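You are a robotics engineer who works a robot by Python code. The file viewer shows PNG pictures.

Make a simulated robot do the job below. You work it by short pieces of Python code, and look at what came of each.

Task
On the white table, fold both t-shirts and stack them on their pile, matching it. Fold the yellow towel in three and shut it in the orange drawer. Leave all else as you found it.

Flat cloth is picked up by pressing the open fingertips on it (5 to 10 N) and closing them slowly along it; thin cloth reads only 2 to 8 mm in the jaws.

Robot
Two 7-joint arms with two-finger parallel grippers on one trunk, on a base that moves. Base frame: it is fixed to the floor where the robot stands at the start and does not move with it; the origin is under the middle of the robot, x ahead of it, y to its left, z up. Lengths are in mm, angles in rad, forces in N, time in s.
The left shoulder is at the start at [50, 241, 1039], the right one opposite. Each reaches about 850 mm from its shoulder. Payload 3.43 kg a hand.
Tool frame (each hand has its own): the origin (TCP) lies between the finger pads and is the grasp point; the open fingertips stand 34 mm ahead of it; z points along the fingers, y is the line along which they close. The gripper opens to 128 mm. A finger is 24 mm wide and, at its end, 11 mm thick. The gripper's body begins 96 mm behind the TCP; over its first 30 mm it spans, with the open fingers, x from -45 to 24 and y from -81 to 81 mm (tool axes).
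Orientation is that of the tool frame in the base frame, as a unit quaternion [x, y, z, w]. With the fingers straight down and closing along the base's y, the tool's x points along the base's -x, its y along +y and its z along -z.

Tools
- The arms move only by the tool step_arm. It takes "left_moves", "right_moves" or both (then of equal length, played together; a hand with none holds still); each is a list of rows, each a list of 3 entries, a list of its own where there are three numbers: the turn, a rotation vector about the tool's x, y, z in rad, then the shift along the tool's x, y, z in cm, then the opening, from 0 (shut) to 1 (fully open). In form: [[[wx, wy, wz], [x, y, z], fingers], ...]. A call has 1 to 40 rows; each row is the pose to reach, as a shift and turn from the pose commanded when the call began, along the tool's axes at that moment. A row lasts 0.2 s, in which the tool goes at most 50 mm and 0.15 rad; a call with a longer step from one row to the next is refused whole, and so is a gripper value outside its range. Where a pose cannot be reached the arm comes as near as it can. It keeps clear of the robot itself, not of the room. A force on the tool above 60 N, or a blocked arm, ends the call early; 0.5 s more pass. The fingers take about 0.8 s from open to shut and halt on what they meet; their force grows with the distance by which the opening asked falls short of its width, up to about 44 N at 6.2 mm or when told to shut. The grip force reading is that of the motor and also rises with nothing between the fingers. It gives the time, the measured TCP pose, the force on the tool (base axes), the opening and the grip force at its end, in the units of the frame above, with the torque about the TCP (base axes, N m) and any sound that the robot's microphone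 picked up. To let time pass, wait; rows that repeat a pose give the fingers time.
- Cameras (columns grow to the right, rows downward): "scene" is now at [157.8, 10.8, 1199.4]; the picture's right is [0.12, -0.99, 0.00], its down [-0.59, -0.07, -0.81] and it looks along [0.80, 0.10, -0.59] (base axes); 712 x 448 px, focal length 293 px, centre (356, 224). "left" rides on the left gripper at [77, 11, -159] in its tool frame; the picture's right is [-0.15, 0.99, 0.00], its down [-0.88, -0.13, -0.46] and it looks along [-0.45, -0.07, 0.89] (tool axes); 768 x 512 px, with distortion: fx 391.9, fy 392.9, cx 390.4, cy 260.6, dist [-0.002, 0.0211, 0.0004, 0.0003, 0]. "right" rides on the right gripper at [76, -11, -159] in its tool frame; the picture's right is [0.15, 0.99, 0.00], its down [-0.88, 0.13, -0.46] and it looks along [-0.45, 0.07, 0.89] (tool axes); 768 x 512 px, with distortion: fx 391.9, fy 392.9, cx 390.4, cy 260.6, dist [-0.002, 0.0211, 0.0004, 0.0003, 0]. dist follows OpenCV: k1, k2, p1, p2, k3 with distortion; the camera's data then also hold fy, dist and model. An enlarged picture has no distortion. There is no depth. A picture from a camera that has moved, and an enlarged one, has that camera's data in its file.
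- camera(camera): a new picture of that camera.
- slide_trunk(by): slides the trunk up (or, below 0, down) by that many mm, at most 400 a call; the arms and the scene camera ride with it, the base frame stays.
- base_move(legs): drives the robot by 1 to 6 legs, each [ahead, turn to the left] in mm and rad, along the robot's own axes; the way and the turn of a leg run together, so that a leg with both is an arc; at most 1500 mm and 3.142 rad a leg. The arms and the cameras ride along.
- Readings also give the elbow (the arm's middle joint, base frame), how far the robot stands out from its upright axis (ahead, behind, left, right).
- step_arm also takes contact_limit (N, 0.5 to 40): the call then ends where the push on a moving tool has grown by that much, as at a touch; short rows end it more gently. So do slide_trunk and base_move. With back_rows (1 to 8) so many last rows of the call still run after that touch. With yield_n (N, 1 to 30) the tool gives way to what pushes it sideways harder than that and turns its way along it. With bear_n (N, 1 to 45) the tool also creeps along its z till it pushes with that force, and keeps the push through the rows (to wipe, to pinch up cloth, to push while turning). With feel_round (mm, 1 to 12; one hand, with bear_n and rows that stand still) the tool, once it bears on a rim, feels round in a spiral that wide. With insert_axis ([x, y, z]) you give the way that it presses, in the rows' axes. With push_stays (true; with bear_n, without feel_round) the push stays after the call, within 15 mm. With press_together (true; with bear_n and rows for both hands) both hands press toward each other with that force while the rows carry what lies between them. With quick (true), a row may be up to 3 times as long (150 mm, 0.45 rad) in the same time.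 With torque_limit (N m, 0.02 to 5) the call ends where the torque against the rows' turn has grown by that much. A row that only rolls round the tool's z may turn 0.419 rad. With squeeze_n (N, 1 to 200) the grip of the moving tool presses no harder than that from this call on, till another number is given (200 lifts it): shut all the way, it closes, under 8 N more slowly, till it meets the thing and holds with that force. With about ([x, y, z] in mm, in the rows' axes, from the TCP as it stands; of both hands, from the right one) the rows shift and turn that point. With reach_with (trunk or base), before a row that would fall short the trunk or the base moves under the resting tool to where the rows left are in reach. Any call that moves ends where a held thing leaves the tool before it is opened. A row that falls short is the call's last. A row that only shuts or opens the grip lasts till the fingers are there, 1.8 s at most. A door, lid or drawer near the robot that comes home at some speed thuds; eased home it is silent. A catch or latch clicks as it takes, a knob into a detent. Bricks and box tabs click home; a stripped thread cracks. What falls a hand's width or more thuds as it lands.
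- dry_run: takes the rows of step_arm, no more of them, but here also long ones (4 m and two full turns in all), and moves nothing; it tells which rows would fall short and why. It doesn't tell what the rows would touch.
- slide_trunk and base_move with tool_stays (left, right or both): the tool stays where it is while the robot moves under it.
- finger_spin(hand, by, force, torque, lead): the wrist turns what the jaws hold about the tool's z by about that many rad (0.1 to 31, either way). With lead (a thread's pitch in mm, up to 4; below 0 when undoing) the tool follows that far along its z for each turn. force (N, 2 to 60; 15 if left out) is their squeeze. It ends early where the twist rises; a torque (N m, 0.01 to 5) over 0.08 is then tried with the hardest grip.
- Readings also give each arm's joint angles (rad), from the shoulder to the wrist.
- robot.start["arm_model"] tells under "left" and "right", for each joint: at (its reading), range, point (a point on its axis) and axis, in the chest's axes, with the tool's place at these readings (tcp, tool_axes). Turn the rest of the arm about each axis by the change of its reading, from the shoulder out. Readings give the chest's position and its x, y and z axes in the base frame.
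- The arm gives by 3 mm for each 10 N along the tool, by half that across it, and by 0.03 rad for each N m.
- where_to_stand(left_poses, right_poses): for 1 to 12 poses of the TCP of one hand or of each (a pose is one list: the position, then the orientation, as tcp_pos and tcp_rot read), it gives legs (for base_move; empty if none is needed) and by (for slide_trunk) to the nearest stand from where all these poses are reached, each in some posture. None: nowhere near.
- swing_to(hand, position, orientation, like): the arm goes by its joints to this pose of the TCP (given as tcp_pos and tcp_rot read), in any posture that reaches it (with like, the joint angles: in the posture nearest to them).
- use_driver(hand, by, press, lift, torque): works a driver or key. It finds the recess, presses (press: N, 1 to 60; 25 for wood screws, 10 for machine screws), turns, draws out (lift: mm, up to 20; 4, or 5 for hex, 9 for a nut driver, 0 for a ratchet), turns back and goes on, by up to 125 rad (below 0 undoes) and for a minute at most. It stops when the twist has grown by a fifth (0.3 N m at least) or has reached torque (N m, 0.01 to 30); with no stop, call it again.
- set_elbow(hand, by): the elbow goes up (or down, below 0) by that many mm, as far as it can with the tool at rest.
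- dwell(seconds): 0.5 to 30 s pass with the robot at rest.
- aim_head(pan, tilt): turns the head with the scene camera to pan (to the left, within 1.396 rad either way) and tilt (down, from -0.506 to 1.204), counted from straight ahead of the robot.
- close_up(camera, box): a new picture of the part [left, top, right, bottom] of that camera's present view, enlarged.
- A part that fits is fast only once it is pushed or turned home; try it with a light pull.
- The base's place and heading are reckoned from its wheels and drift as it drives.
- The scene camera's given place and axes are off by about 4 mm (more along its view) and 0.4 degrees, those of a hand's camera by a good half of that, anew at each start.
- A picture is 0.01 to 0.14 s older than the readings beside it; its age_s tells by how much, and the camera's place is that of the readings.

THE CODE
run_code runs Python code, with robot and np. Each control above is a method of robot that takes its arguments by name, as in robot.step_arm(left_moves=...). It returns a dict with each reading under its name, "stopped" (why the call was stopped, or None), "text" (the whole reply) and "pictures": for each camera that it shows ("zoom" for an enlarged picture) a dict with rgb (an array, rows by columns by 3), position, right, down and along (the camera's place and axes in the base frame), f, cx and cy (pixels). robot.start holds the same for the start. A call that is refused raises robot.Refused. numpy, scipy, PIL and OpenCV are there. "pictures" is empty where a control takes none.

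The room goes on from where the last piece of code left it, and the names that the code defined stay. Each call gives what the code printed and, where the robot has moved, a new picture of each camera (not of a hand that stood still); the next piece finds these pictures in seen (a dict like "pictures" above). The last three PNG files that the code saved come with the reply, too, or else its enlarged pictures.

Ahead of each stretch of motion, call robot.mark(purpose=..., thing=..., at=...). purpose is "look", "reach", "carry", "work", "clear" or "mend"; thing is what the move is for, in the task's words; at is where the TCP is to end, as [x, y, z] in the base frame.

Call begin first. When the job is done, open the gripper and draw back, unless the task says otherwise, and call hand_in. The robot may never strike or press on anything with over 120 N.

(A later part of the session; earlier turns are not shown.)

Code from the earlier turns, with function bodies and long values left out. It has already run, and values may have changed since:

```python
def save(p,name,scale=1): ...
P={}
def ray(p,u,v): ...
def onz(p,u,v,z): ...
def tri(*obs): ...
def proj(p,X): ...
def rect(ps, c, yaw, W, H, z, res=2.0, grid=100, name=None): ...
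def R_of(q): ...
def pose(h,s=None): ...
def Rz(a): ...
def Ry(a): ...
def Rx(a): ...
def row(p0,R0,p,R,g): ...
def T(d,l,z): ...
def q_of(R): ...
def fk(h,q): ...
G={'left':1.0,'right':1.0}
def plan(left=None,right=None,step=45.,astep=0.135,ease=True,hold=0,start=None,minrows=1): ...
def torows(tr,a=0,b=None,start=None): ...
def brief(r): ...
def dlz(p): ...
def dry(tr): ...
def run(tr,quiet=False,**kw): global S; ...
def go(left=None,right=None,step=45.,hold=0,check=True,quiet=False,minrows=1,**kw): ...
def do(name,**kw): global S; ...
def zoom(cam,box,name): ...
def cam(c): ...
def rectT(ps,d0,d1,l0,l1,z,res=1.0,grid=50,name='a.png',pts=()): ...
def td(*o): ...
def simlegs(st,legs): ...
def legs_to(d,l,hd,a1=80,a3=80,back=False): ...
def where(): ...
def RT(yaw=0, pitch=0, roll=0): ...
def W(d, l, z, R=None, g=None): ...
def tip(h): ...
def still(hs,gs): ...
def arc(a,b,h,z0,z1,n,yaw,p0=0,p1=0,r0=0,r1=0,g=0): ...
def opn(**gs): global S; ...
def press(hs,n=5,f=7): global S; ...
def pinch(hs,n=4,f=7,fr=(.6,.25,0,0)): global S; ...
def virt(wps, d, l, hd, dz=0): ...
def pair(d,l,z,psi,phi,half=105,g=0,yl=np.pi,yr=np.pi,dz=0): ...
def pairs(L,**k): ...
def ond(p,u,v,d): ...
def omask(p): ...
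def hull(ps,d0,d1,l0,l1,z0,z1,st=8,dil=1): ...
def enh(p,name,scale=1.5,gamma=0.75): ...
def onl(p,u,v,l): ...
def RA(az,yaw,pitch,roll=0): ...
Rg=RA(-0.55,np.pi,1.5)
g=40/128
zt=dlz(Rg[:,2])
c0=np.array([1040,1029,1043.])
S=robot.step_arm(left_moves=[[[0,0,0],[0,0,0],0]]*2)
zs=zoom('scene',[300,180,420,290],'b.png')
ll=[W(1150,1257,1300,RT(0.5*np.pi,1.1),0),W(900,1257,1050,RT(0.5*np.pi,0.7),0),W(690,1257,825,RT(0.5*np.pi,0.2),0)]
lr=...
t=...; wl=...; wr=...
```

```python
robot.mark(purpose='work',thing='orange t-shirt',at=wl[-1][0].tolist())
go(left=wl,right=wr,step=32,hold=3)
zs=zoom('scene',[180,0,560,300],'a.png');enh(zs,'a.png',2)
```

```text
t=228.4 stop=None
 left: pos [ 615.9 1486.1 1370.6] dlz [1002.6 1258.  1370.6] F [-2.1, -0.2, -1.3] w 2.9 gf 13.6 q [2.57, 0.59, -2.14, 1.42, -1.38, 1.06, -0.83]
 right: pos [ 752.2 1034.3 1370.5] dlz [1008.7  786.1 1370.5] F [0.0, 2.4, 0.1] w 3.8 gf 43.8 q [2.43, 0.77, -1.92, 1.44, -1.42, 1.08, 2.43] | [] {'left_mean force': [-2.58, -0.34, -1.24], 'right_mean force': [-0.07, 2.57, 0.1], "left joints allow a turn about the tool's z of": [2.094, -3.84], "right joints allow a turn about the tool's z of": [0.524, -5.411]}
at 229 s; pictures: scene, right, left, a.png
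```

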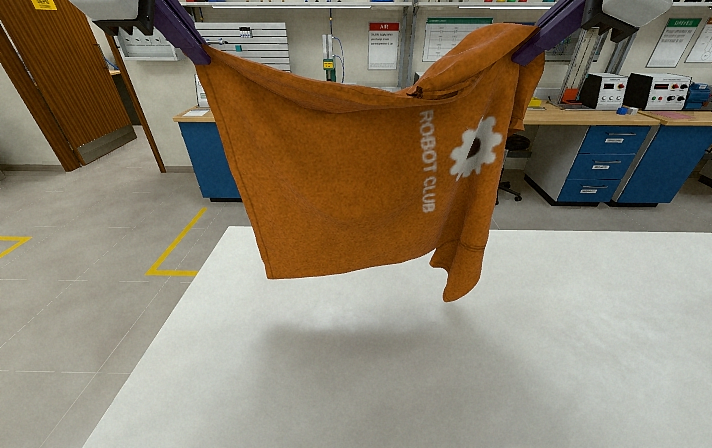

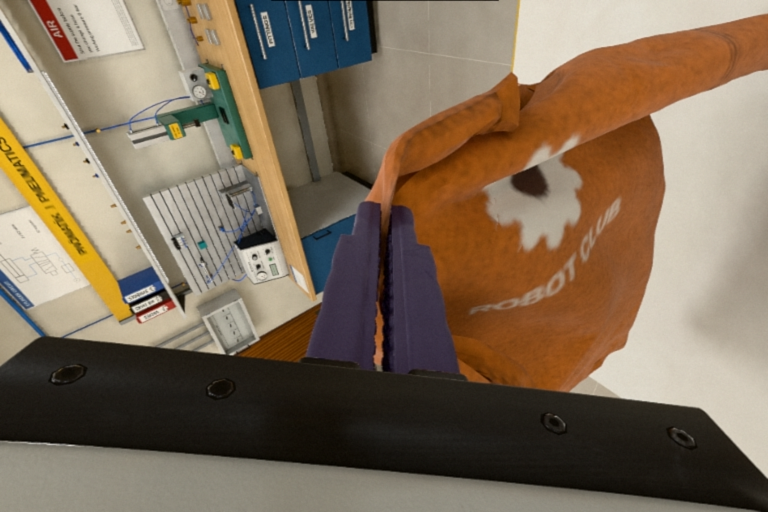

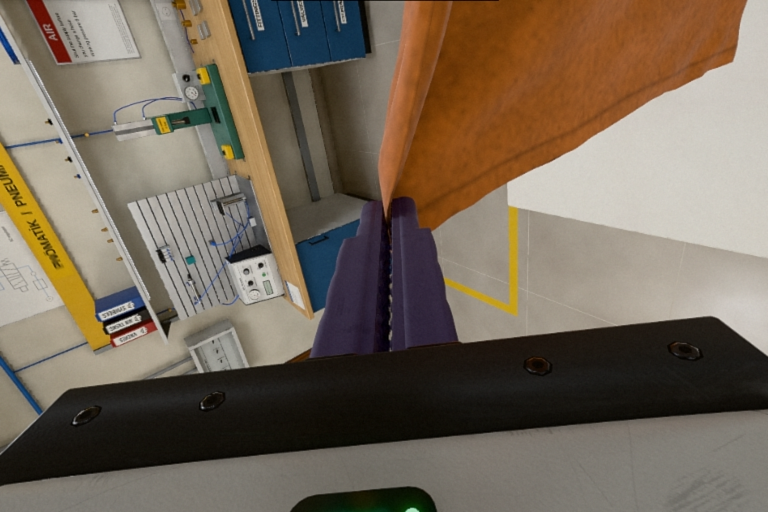

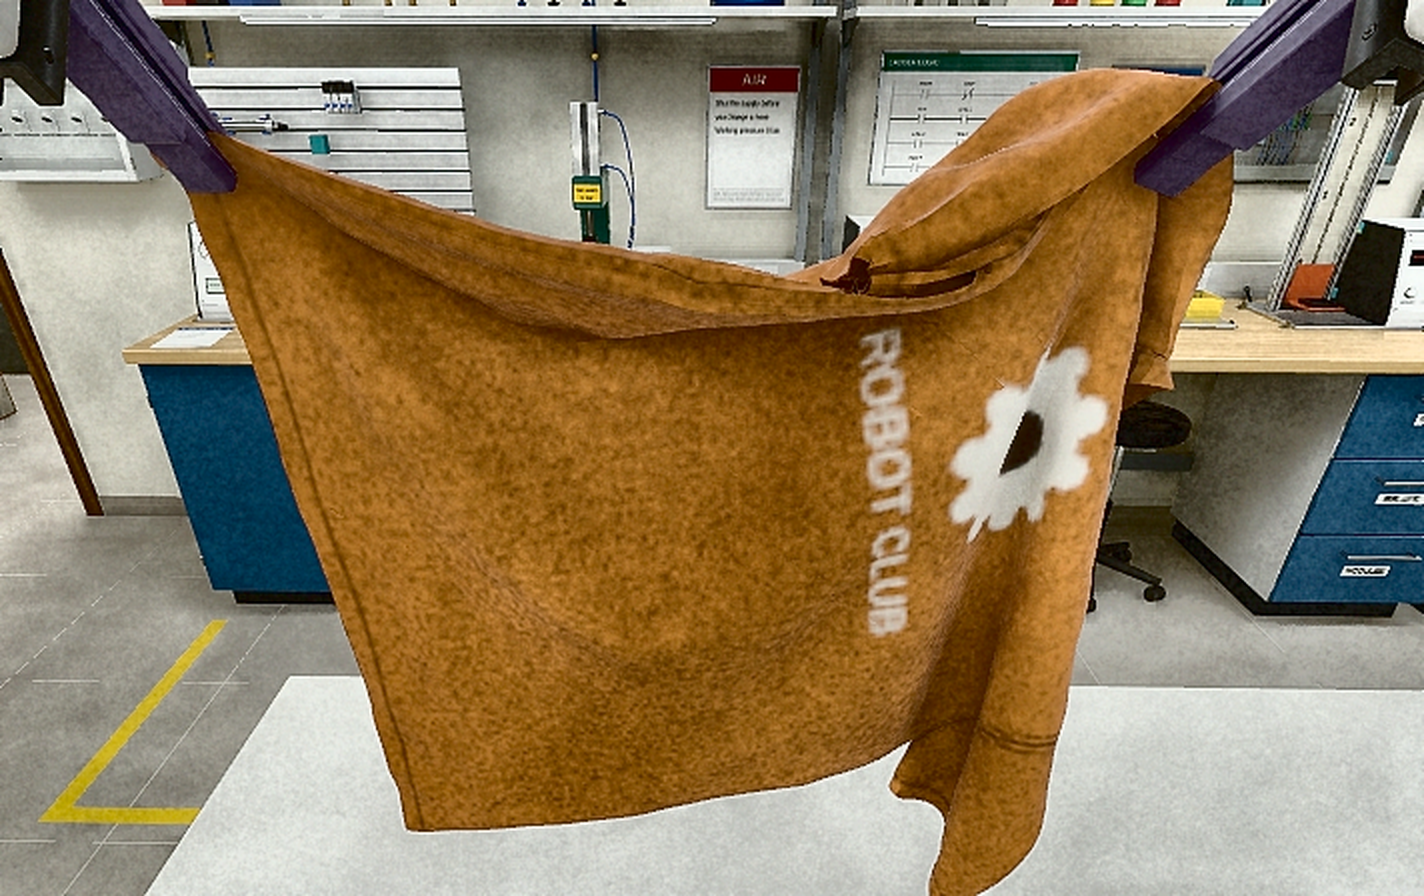

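```python
for nm,(u,v) in dict(H=(190,190),HL=(410,830),armpitL=(905,745),sag=(700,262),gear=(1030,440),R=(880,335),B=(885,635),edge=(1105,480),SL=(1055,740)).items(): print(nm,ond(zs,u/2,v/2,1035))
go(left=[W(1030,1270,1350,RT(0.5*np.pi,0.9,0),0)],right=[W(1035,778,1350,RT(-1.5*np.pi,0.9,0.45),0)],step=8,hold=3)
zs=zoom('scene',[180,0,560,300],'a.png');enh(zs,'a.png',2)
```

```text
H [1035.  1276.6 1336.2]
HL [1035.  1240.5  889.9]
armpitL [1035.   864.3  982.2]
sag [1035.  1019.1 1303.6]
gear [1035.   826.7 1209.7]
R [1035.   920.9 1267.5]
B [1035.   891.7 1076. ]
edge [1035.   777.  1185.6]
SL [1035.   757.8  988.4]
t=231.3 stop=None
 left: pos [ 613.9 1498.1 1370.3] dlz [1004.  1270.1 1370.3] F [-2.1, -1.8, -1.3] w 2.9 gf 13.0 q [2.56, 0.6, -2.14, 1.41, -1.39, 1.06, -0.84]
 right: pos [ 756.4 1017.6 1368.8] dlz [1008.2  768.9 1368.8] F [-0.7, 2.8, -1.5] w 3.8 gf 44.4 q [2.4, 0.87, -1.88, 1.44, -1.35, 1.02, 2.43] | [] {'left_mean force': [-2.35, -1.59, -0.92], 'right_mean force': [-0.78, 3.04, -1.62], "left joints allow a turn about the tool's z of": [2.094, -3.84], "right joints allow a turn about the tool's z of": [0.524, -5.411]}
at 232 s; pictures: scene, right, left, a.png
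```

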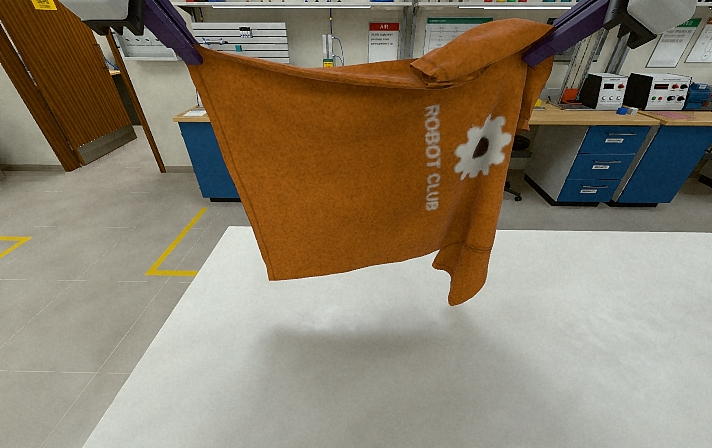

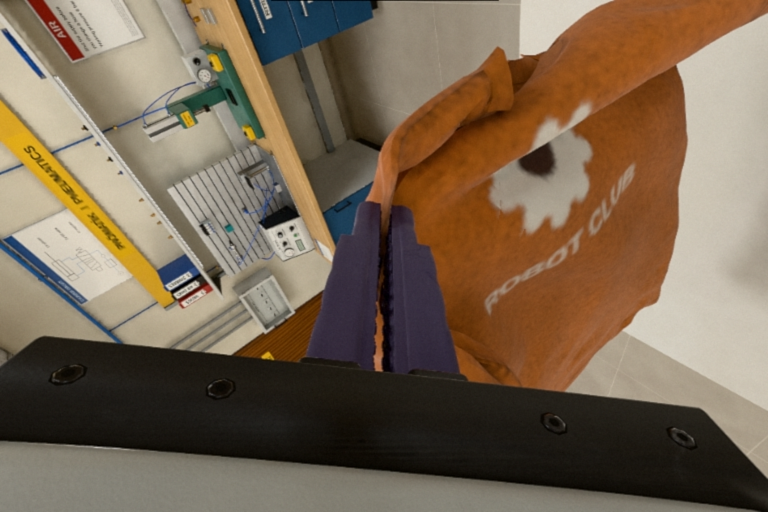

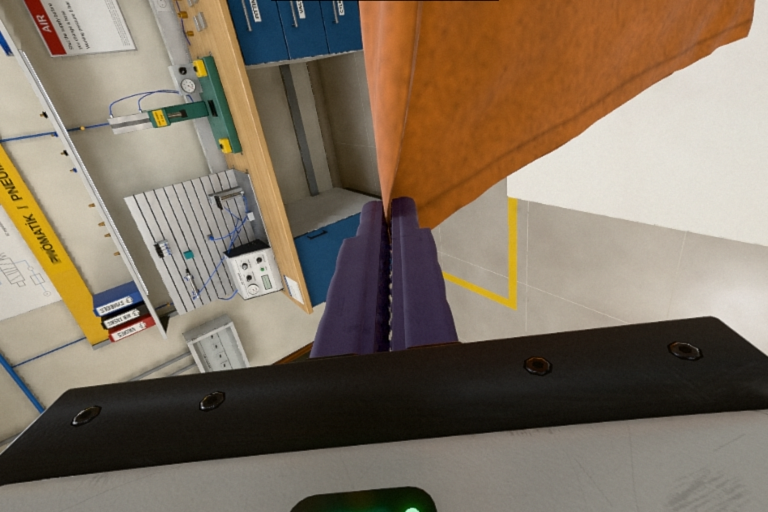

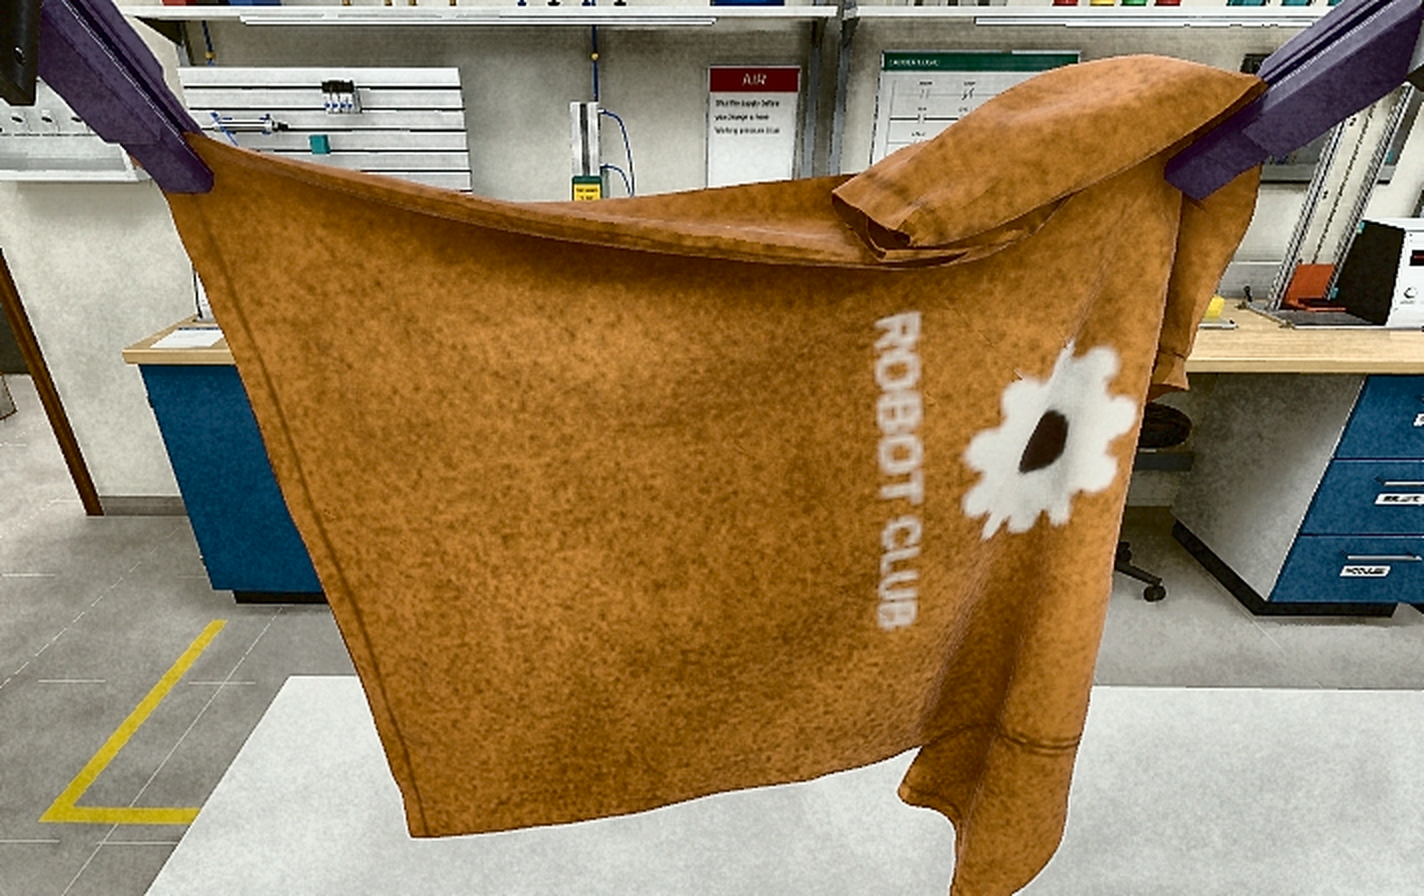

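```python
print(ond(seen['scene'],455,305,1030))
def layp(pe,de):
    Lp=[(1130,1385,1.1),(1195,1375,1.25),(1160,1320,1.2),(1070,1228,1.05),(930,1085,0.8),(780,940,0.45),(660,855,(0.45+pe)/2-0.1),(de,820,pe)]
    Rp=[(1130,1345,1.1),(1195,1322,1.25),(1166,1268,1.2),(1087,1180,1.05),(960,1045,0.8),(820,912,0.45),(705,842,(0.45+pe)/2-0.05),(de+48,820,pe+0.1)]
    return dict(left=[W(d,1268,z,RT(0.5*np.pi,p_),0) for d,z,p_ in Lp],right=[W(d,779,z,RT(-1.5*np.pi,p_,0.45),0) for d,z,p_ in Rp])
for pe,de in ((0.1,600),(0,600),(-0.15,600),(-0.3,600)):
    w=layp(pe,de);t=dry(plan(**w,step=30));print(pe,t)
    if 'every' in t:break
```

```text
[1030.   789.1  809.9]
0.1 left hand would fall short: row 28, 29, 30, 31, 32, 33 (row 28: joint 4 at its end (1 is at the shoulder); short by 12.0 mm and 0.017 rad; the last pose is in reach with the trunk moved by -350.0 mm; with reach_with the robot looks for a place from which the rows are in reach)
0 left hand would fall short: row 30, 31, 32, 33 (row 30: joint 4 at its end (1 is at the shoulder); short by 21.0 mm and 0.035 rad; the last pose is in reach with the trunk moved by -300.0 mm; with reach_with the robot looks for a place from which the rows are in reach)
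-0.15 every row is in reach
at 233 s; pictures: scene
```

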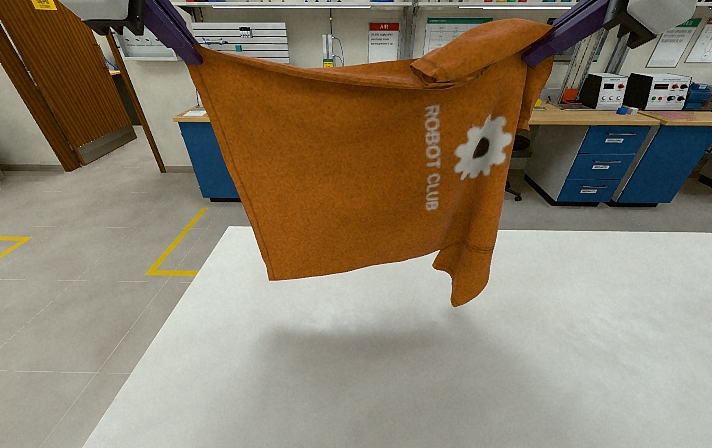

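```python
Lp=[(1110,1410,1.1),(1195,1435,1.25)];Rp=[(1112,1370,1.1),(1195,1368,1.25)]
w=dict(left=[W(d,1267,z,RT(0.5*np.pi,p_),0) for d,z,p_ in Lp],right=[W(d,780,z,RT(-1.5*np.pi,p_,0.45),0) for d,z,p_ in Rp])
robot.mark(purpose='work',thing='orange t-shirt',at=T(605,1268,855).tolist())
go(**w,step=28,hold=2)
zs=zoom('scene',[200,0,520,260],'a.png');enh(zs,'a.png',1.6)
```

```text
t=234.7 stop=None
 left: pos [ 767.4 1538.9 1445.5] dlz [1162.8 1266.9 1445.5] F [-3.5, -2.1, -1.4] w 2.9 gf 13.4 q [2.22, 0.26, -2.0, 0.61, -1.43, 0.76, -1.17]
 right: pos [ 903.1 1066.7 1378. ] dlz [1162.7  775.6 1378. ] F [-2.1, 1.8, -1.9] w 3.8 gf 44.4 q [2.16, 0.56, -1.94, 1.01, -1.64, 0.59, 2.55] | [] {'left_mean force': [-3.21, -1.84, -0.84], 'right_mean force': [-2.56, 1.99, -1.73], "left joints allow a turn about the tool's z of": [1.745, -4.189], "right joints allow a turn about the tool's z of": [0.349, -5.585]}
at 235 s; pictures: scene, right, left, a.png
```

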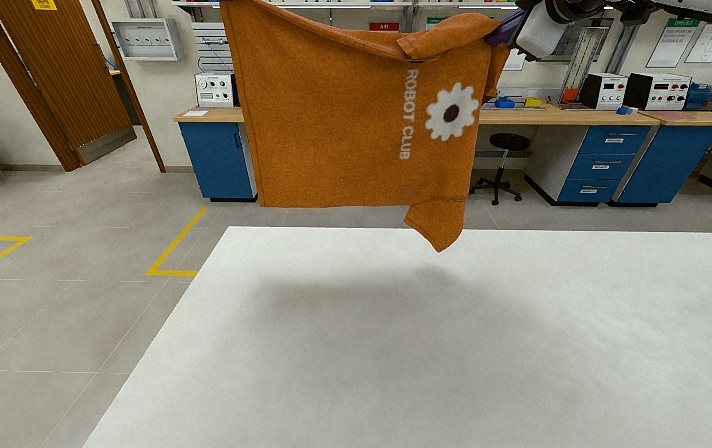

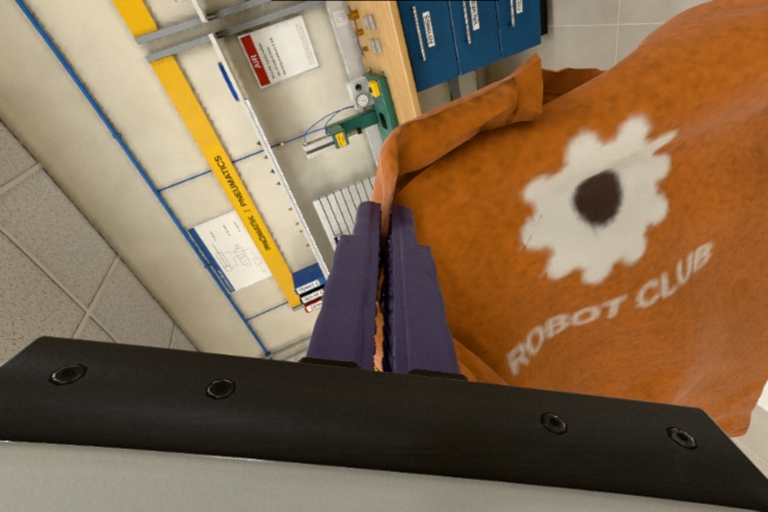

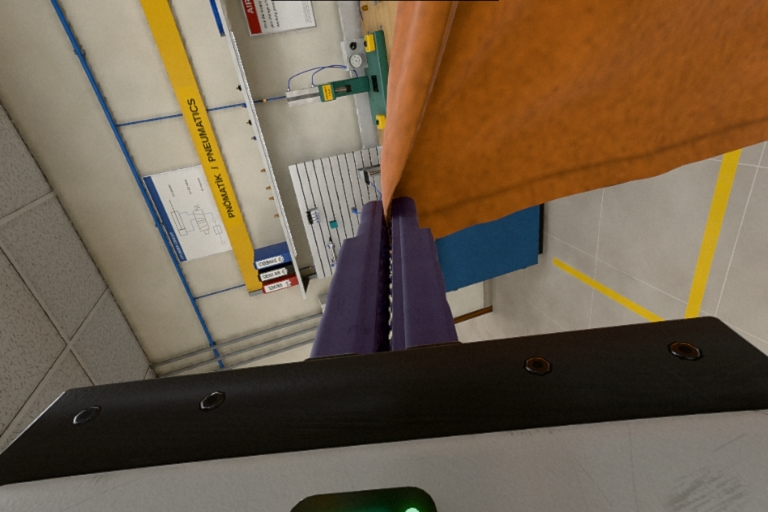

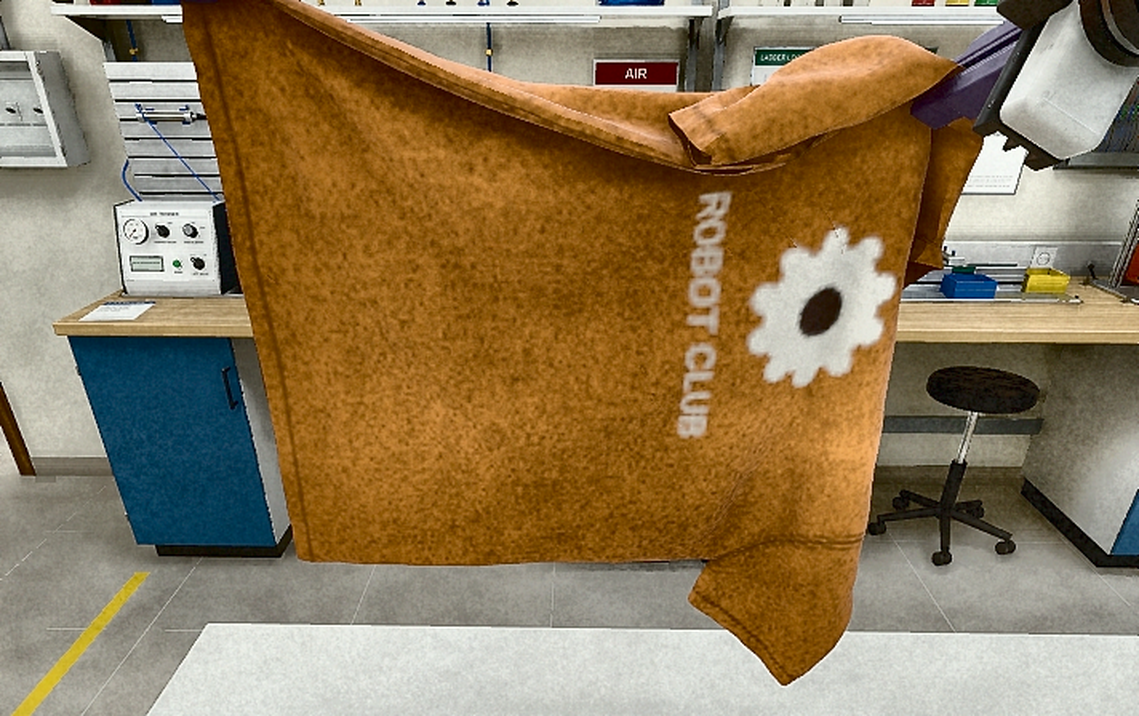

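```python
Lp=[(1175,1385,1.22),(1135,1325,1.15),(1050,1228,1.0),(915,1085,0.75),(775,945,0.4),(665,858,0.05),(603,822,-0.15)]
Rp=[(1177,1319,1.22),(1143,1261,1.15),(1070,1168,1.0),(948,1032,0.75),(822,903,0.45),(722,838,0.15),(667,822,0.0)]
w=dict(left=[W(d,1266,z,RT(0.5*np.pi,p_),0) for d,z,p_ in Lp],right=[W(d,781,z,RT(-1.5*np.pi,p_,0.45),0) for d,z,p_ in Rp])
go(**w,step=30)
do('aim_head',pan=0.0,tilt=0.98)
p=cam('scene'); rectT([p],550,1300,550,1450,806,0.8,name='a.png')
```

```text
t=243.8 stop=None
 left: pos [ 235.9 1386.1  853.3] dlz [ 609.8 1266.9  853.3] F [-0.7, -1.3, -0.8] w 2.9 gf 12.5 q [1.56, 1.09, -2.17, 2.41, -1.9, 1.21, -0.23]
 right: pos [429.7 923.6 851.5] dlz [668.2 768.9 851.5] F [0.2, 1.8, 1.7] w 3.8 gf 44.4 q [1.58, 1.48, -2.21, 2.22, -1.57, 0.77, 2.19] | [] {"left joints allow a turn about the tool's z of": [2.793, -3.316], "right joints allow a turn about the tool's z of": [0.698, -5.061]}
t=245.2 stop=None
 left: pos [ 236.2 1386.2  853.6] dlz [ 610.1 1266.9  853.6] F [-0.8, -1.4, -0.8] w 2.9 gf 13.1 q [1.56, 1.09, -2.17, 2.41, -1.9, 1.21, -0.23]
 right: pos [430.3 923.9 851.9] dlz [668.9 769.  851.9] F [-0.2, 1.8, 1.4] w 3.8 gf 43.9 q [1.58, 1.48, -2.21, 2.22, -1.57, 0.77, 2.19] | [] {}
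 base [83.7, 1090.0, 0.298] chest [82.4, 1087.9, 1222.1] out [350.0, 280.0, 570.0, 610.0] head [0.0, 0.979]
at 245 s; pictures: scene, right, left, a.png
```

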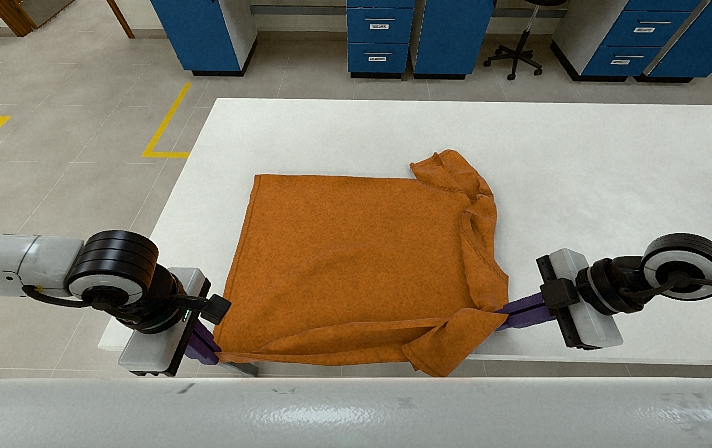

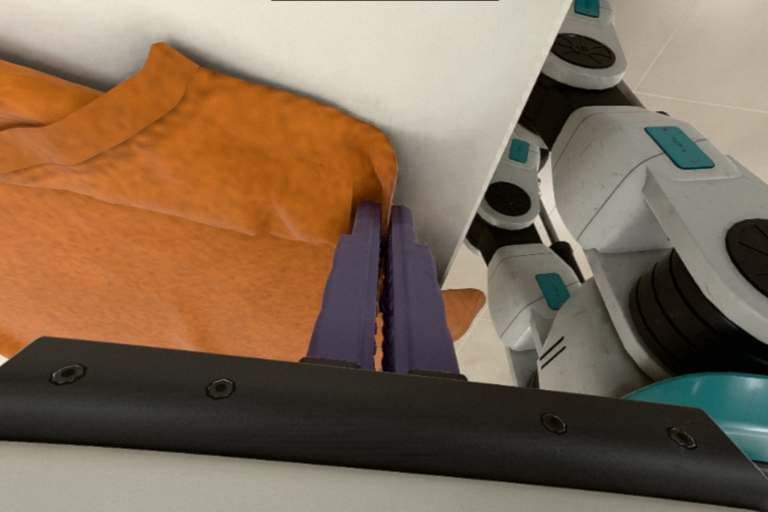

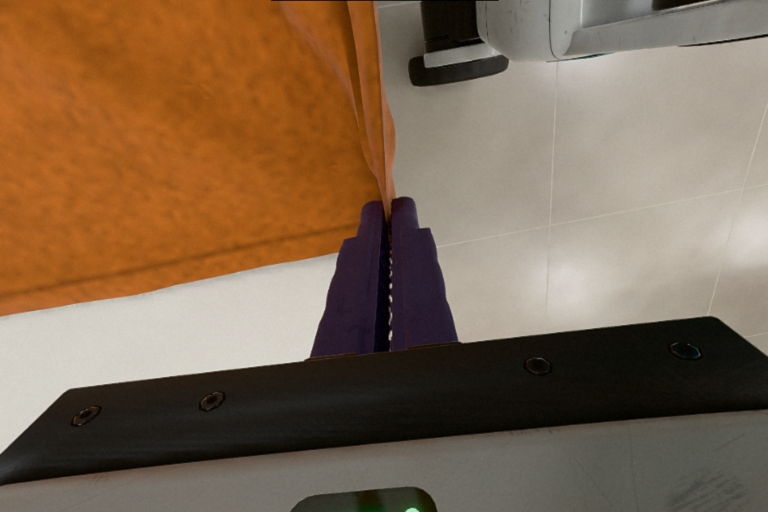

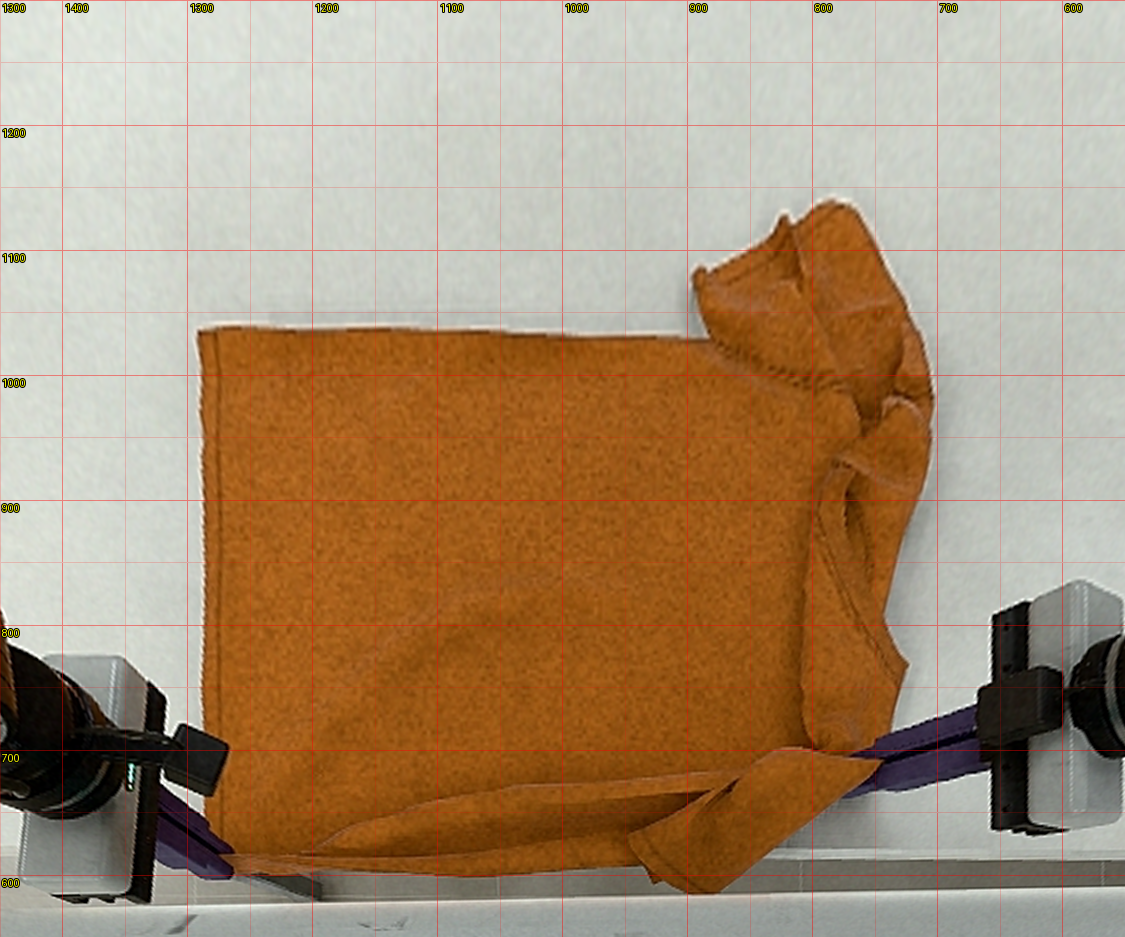

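```python
P['s20']=p
z1=zoom('scene',[390,135,540,270],'a.png');enh(z1,'a.png',2)
z2=zoom('scene',[380,250,540,385],'b.png');enh(z2,'b.png',2)
z3=zoom('scene',[190,280,450,385],'c.png');enh(z3,'c.png',1.6)
```

```text
at 245 s; pictures: a.png, b.png, c.png
```

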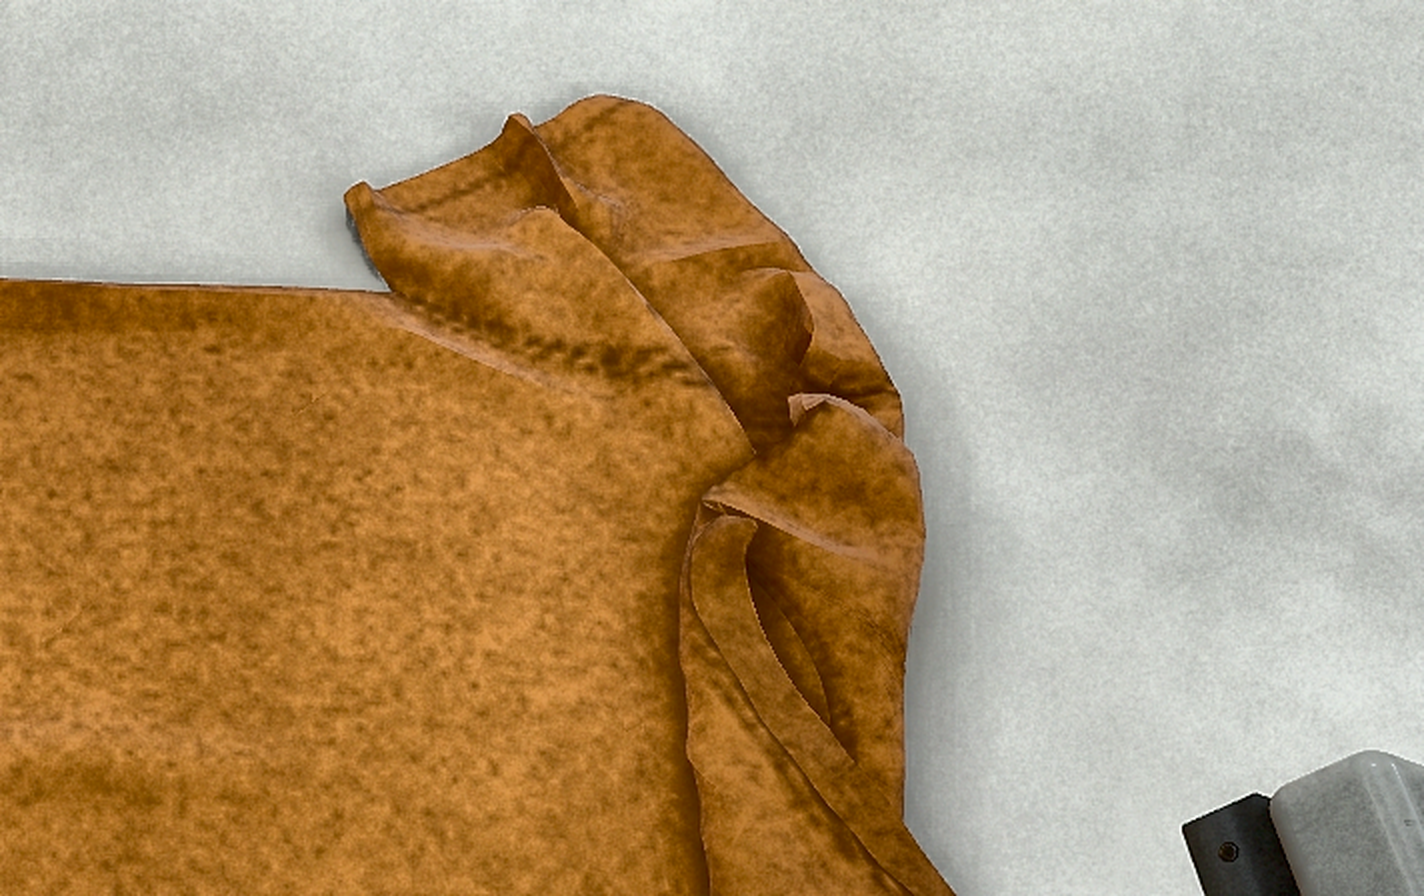

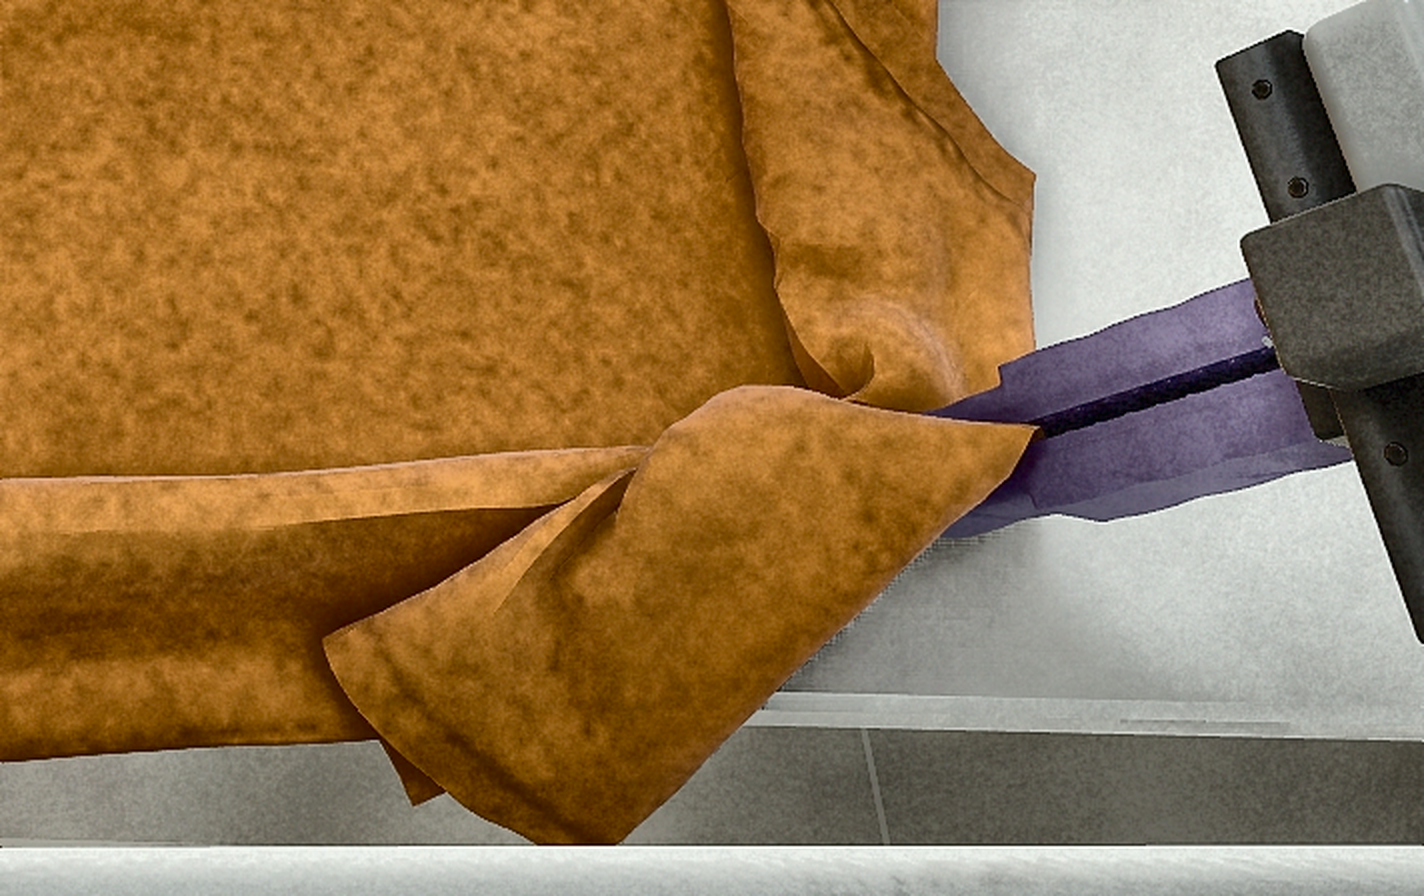

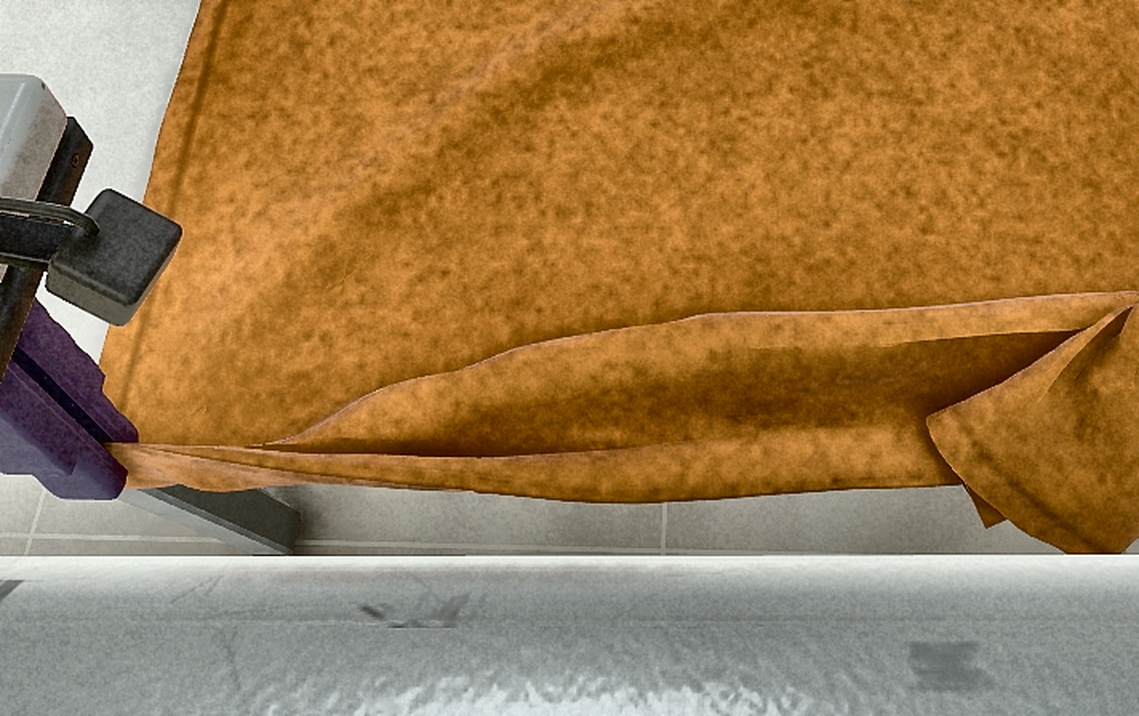

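```python
robot.mark(purpose='reach',thing='orange t-shirt',at=T(905,775,930).tolist())
opn(right=.35)
wr=[W(662,750,870,RT(-1.5*np.pi,0,0.45),.35),W(760,740,930,RT(-1.3*np.pi,0,0.2),.4),W(900,772,910,RT(-np.pi,0,0),.45)]
go(right=wr,step=38)
P['r21']=cam('right');P['s21']=cam('scene')
zr=zoom('right',[240,60,560,340],'a.png');enh(zr,'a.png',1.8)
rectT([P['s21']],550,1300,550,1450,806,0.8,name='b.png')
```

```text
t=249.9 stop=None
 left: pos [ 236.1 1386.1  853.6] dlz [ 610.  1266.9  853.6] F [0.0, -0.8, -0.3] w 2.9 gf 12.6 q [1.56, 1.09, -2.17, 2.41, -1.9, 1.21, -0.23]
 right: pos [651.2 991.4 944.1] dlz [899.8 772.8 944.1] F [-1.7, 0.2, 0.6] w 56.5 gf 0.0 q [1.66, 0.77, -1.83, 1.53, -1.5, 1.37, 0.77] | [] {"right joints allow a turn about the tool's z of": [2.269, -3.665]}
at 250 s; pictures: scene, right, a.png, b.png
```

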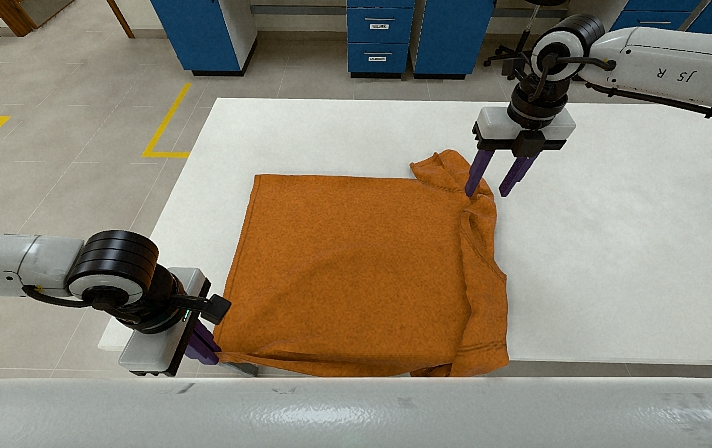

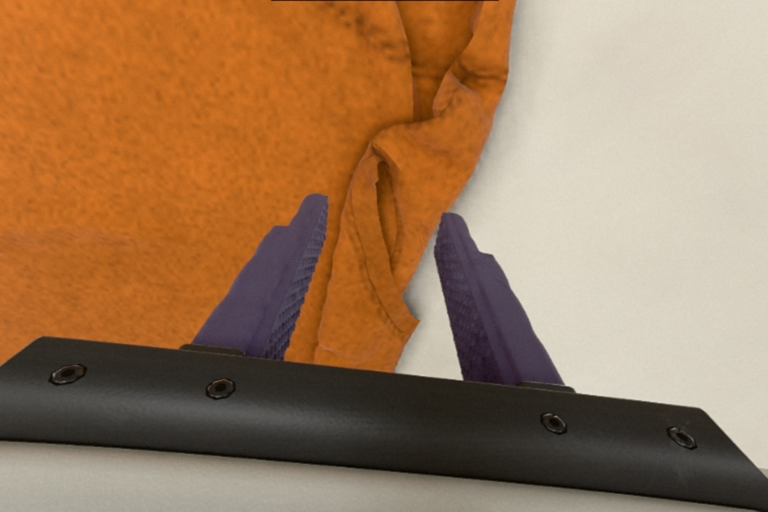

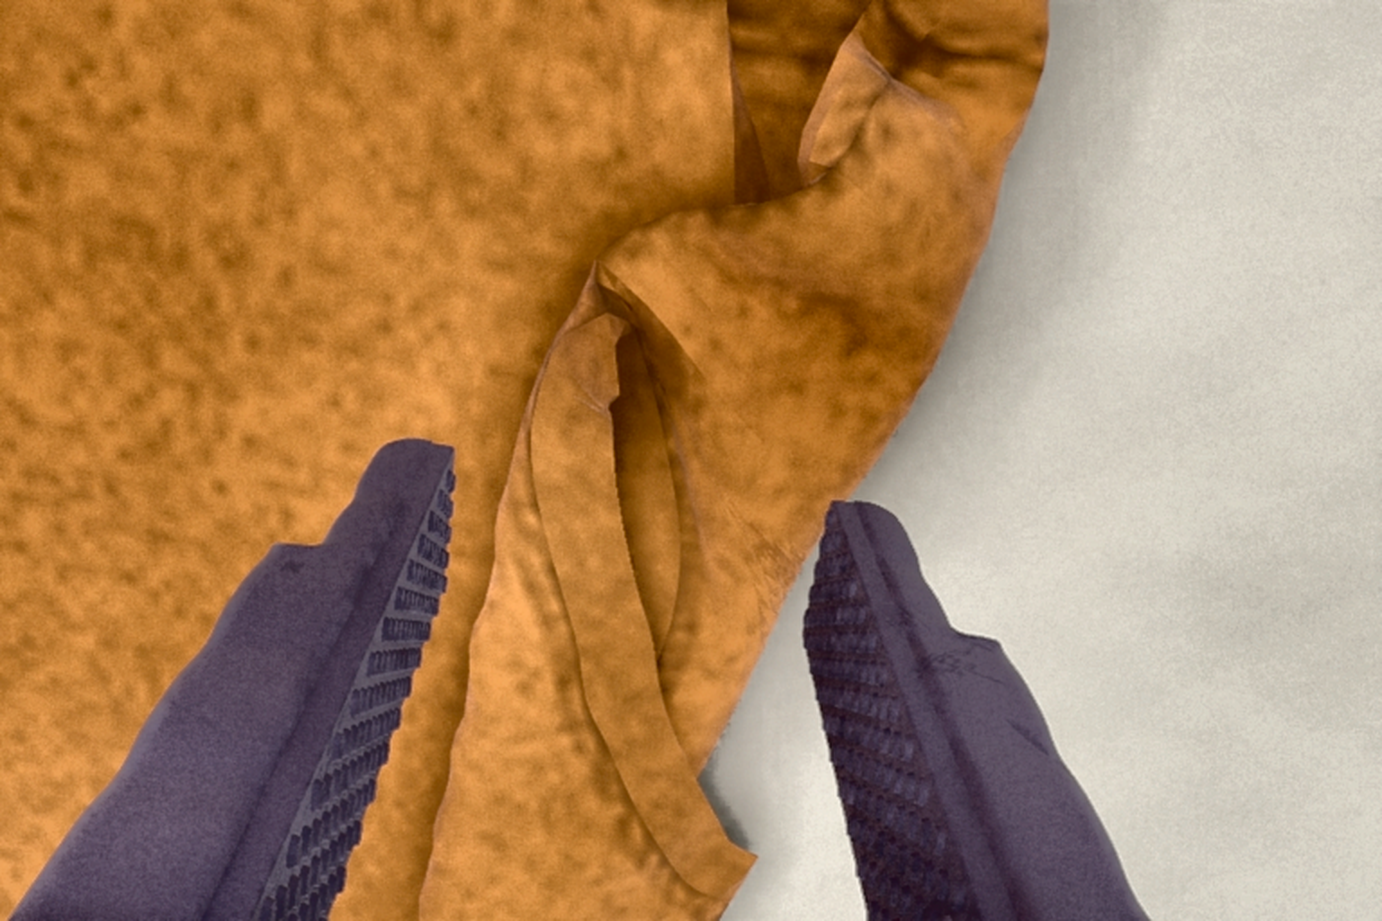

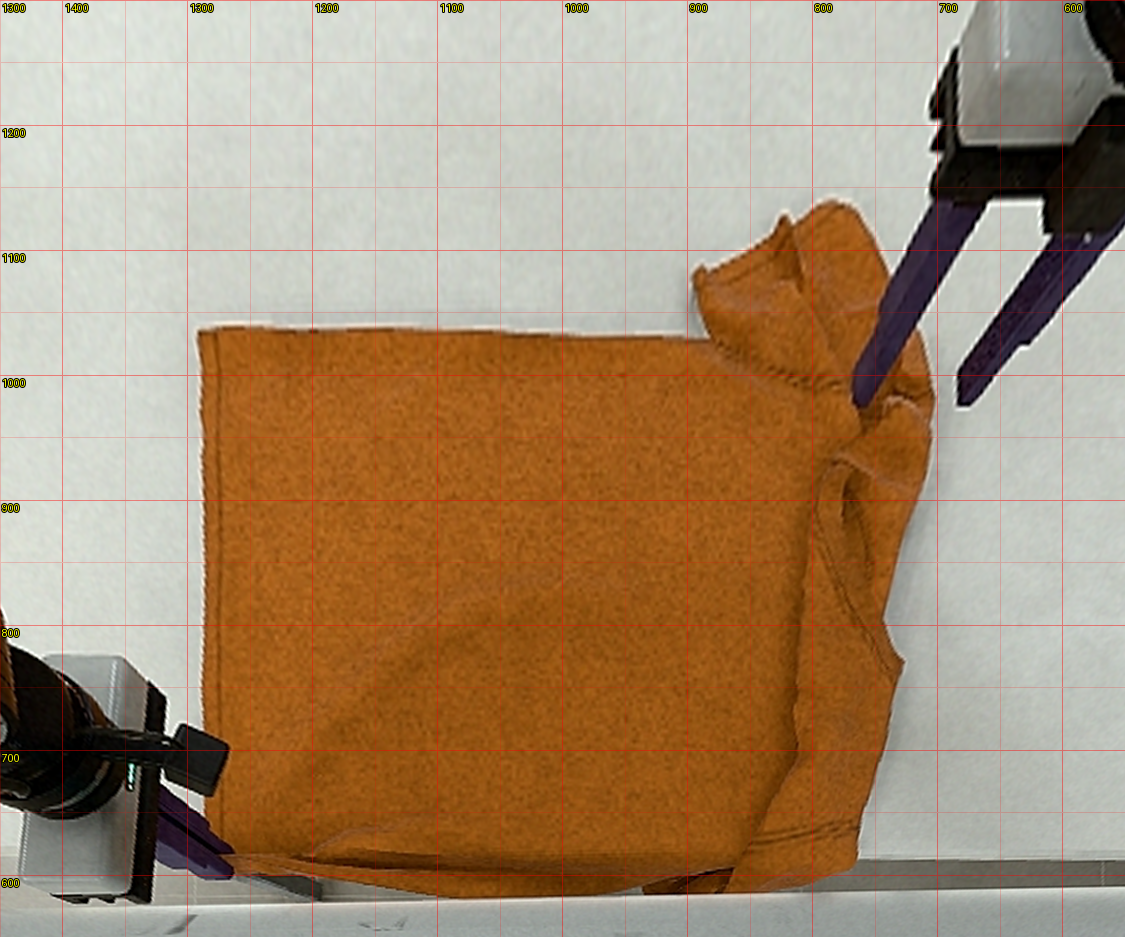

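```python
td((zr,600/1.8,265/1.8),(z1,705/2,497/2))
td((zr,755/1.8,855/1.8),(z2,1033/2,177/2))
td((zr,612/1.8,318/1.8),(z1,735/2,518/2))
td((zr,855/1.8,32/1.8),(z1,790/2,397/2))
for u,v in ((490,600),(540,400),(620,480),(680,480),(800,560),(880,430)): print(dlz(onz(zr,u/1.8,v/1.8,828)))
```

```text
[924.3 788.1 818.4] [1.1, 1.1]
[767.9 724.2 804.8] [1.3, 1.3]
[913.6 782.6 821.8] [2.7, 2.7]
[977.2 743.2 808.4] [0.2, 0.2]
[847.2 804.7 828. ]
[896.3 798.2 828. ]
[880.8 778.5 828. ]
[882.7 765.2 828. ]
[867.6 734.8 828. ]
[900.6 723.4 828. ]
at 250 s; pictures: none, as the robot has not moved
```

```python
R1=RT(-np.pi);g=46/128
go(right=[W(907,780,850,R1,g),W(907,780,810,R1,g)],step=25,quiet=True);print(S['right_force'],tip('right'))
S=robot.step_arm(right_moves=[[[0,0,0],[0,0,0],0]]*2);G['right']=0;brief(S)
save(cam('right'),'a.png')
if S['right_width']>2:
    robot.mark(purpose='work',thing='orange t-shirt',at=T(874,672,860).tolist())
    go(right=[W(903,770,845,R1,0),W(890,720,858,RT(-np.pi,0,0.2),0),W(876,678,835,RT(-np.pi,0,0.45),0)],step=20)
    p=cam('scene');rectT([p],550,1300,550,1450,806,0.8,name='b.png')
```

```text
[-0.5, 0.8, 1.9] [907.6 780.6 810.1]
t=252.7 stop=None
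 left: pos [ 236.2 1386.2  853.6] dlz [ 610.1 1266.9  853.6] F [-0.4, -1.2, 0.2] w 2.9 gf 13.3 q [1.56, 1.09, -2.17, 2.4, -1.9, 1.21, -0.23]
 right: pos [ 656.2 1000.7  844. ] dlz [907.2 780.4 844. ] F [-0.8, 0.8, 1.2] w 3.6 gf 43.5 q [1.48, 0.68, -1.89, 1.39, -1.57, 1.18, 0.74] | [] {'left_mean force': [-0.36, -1.22, 0.27], 'right_mean force': [-0.66, 0.95, 1.39], "right joints allow a turn about the tool's z of": [2.269, -3.665]}
t=254.9 stop=None
 left: pos [ 236.1 1386.1  853.7] dlz [ 610.  1266.9  853.7] F [-0.9, -2.8, 0.0] w 2.9 gf 12.6 q [1.56, 1.09, -2.17, 2.4, -1.9, 1.21, -0.23]
 right: pos [659.  878.8 865.3] dlz [876.2 662.5 865.3] F [-2.2, 2.5, 0.4] w 3.4 gf 43.8 q [1.33, 1.09, -1.7, 1.27, -1.09, 1.16, 0.03] | [] {"right joints allow a turn about the tool's z of": [3.142, -2.967]}
at 255 s; pictures: scene, right, a.png, b.png
```

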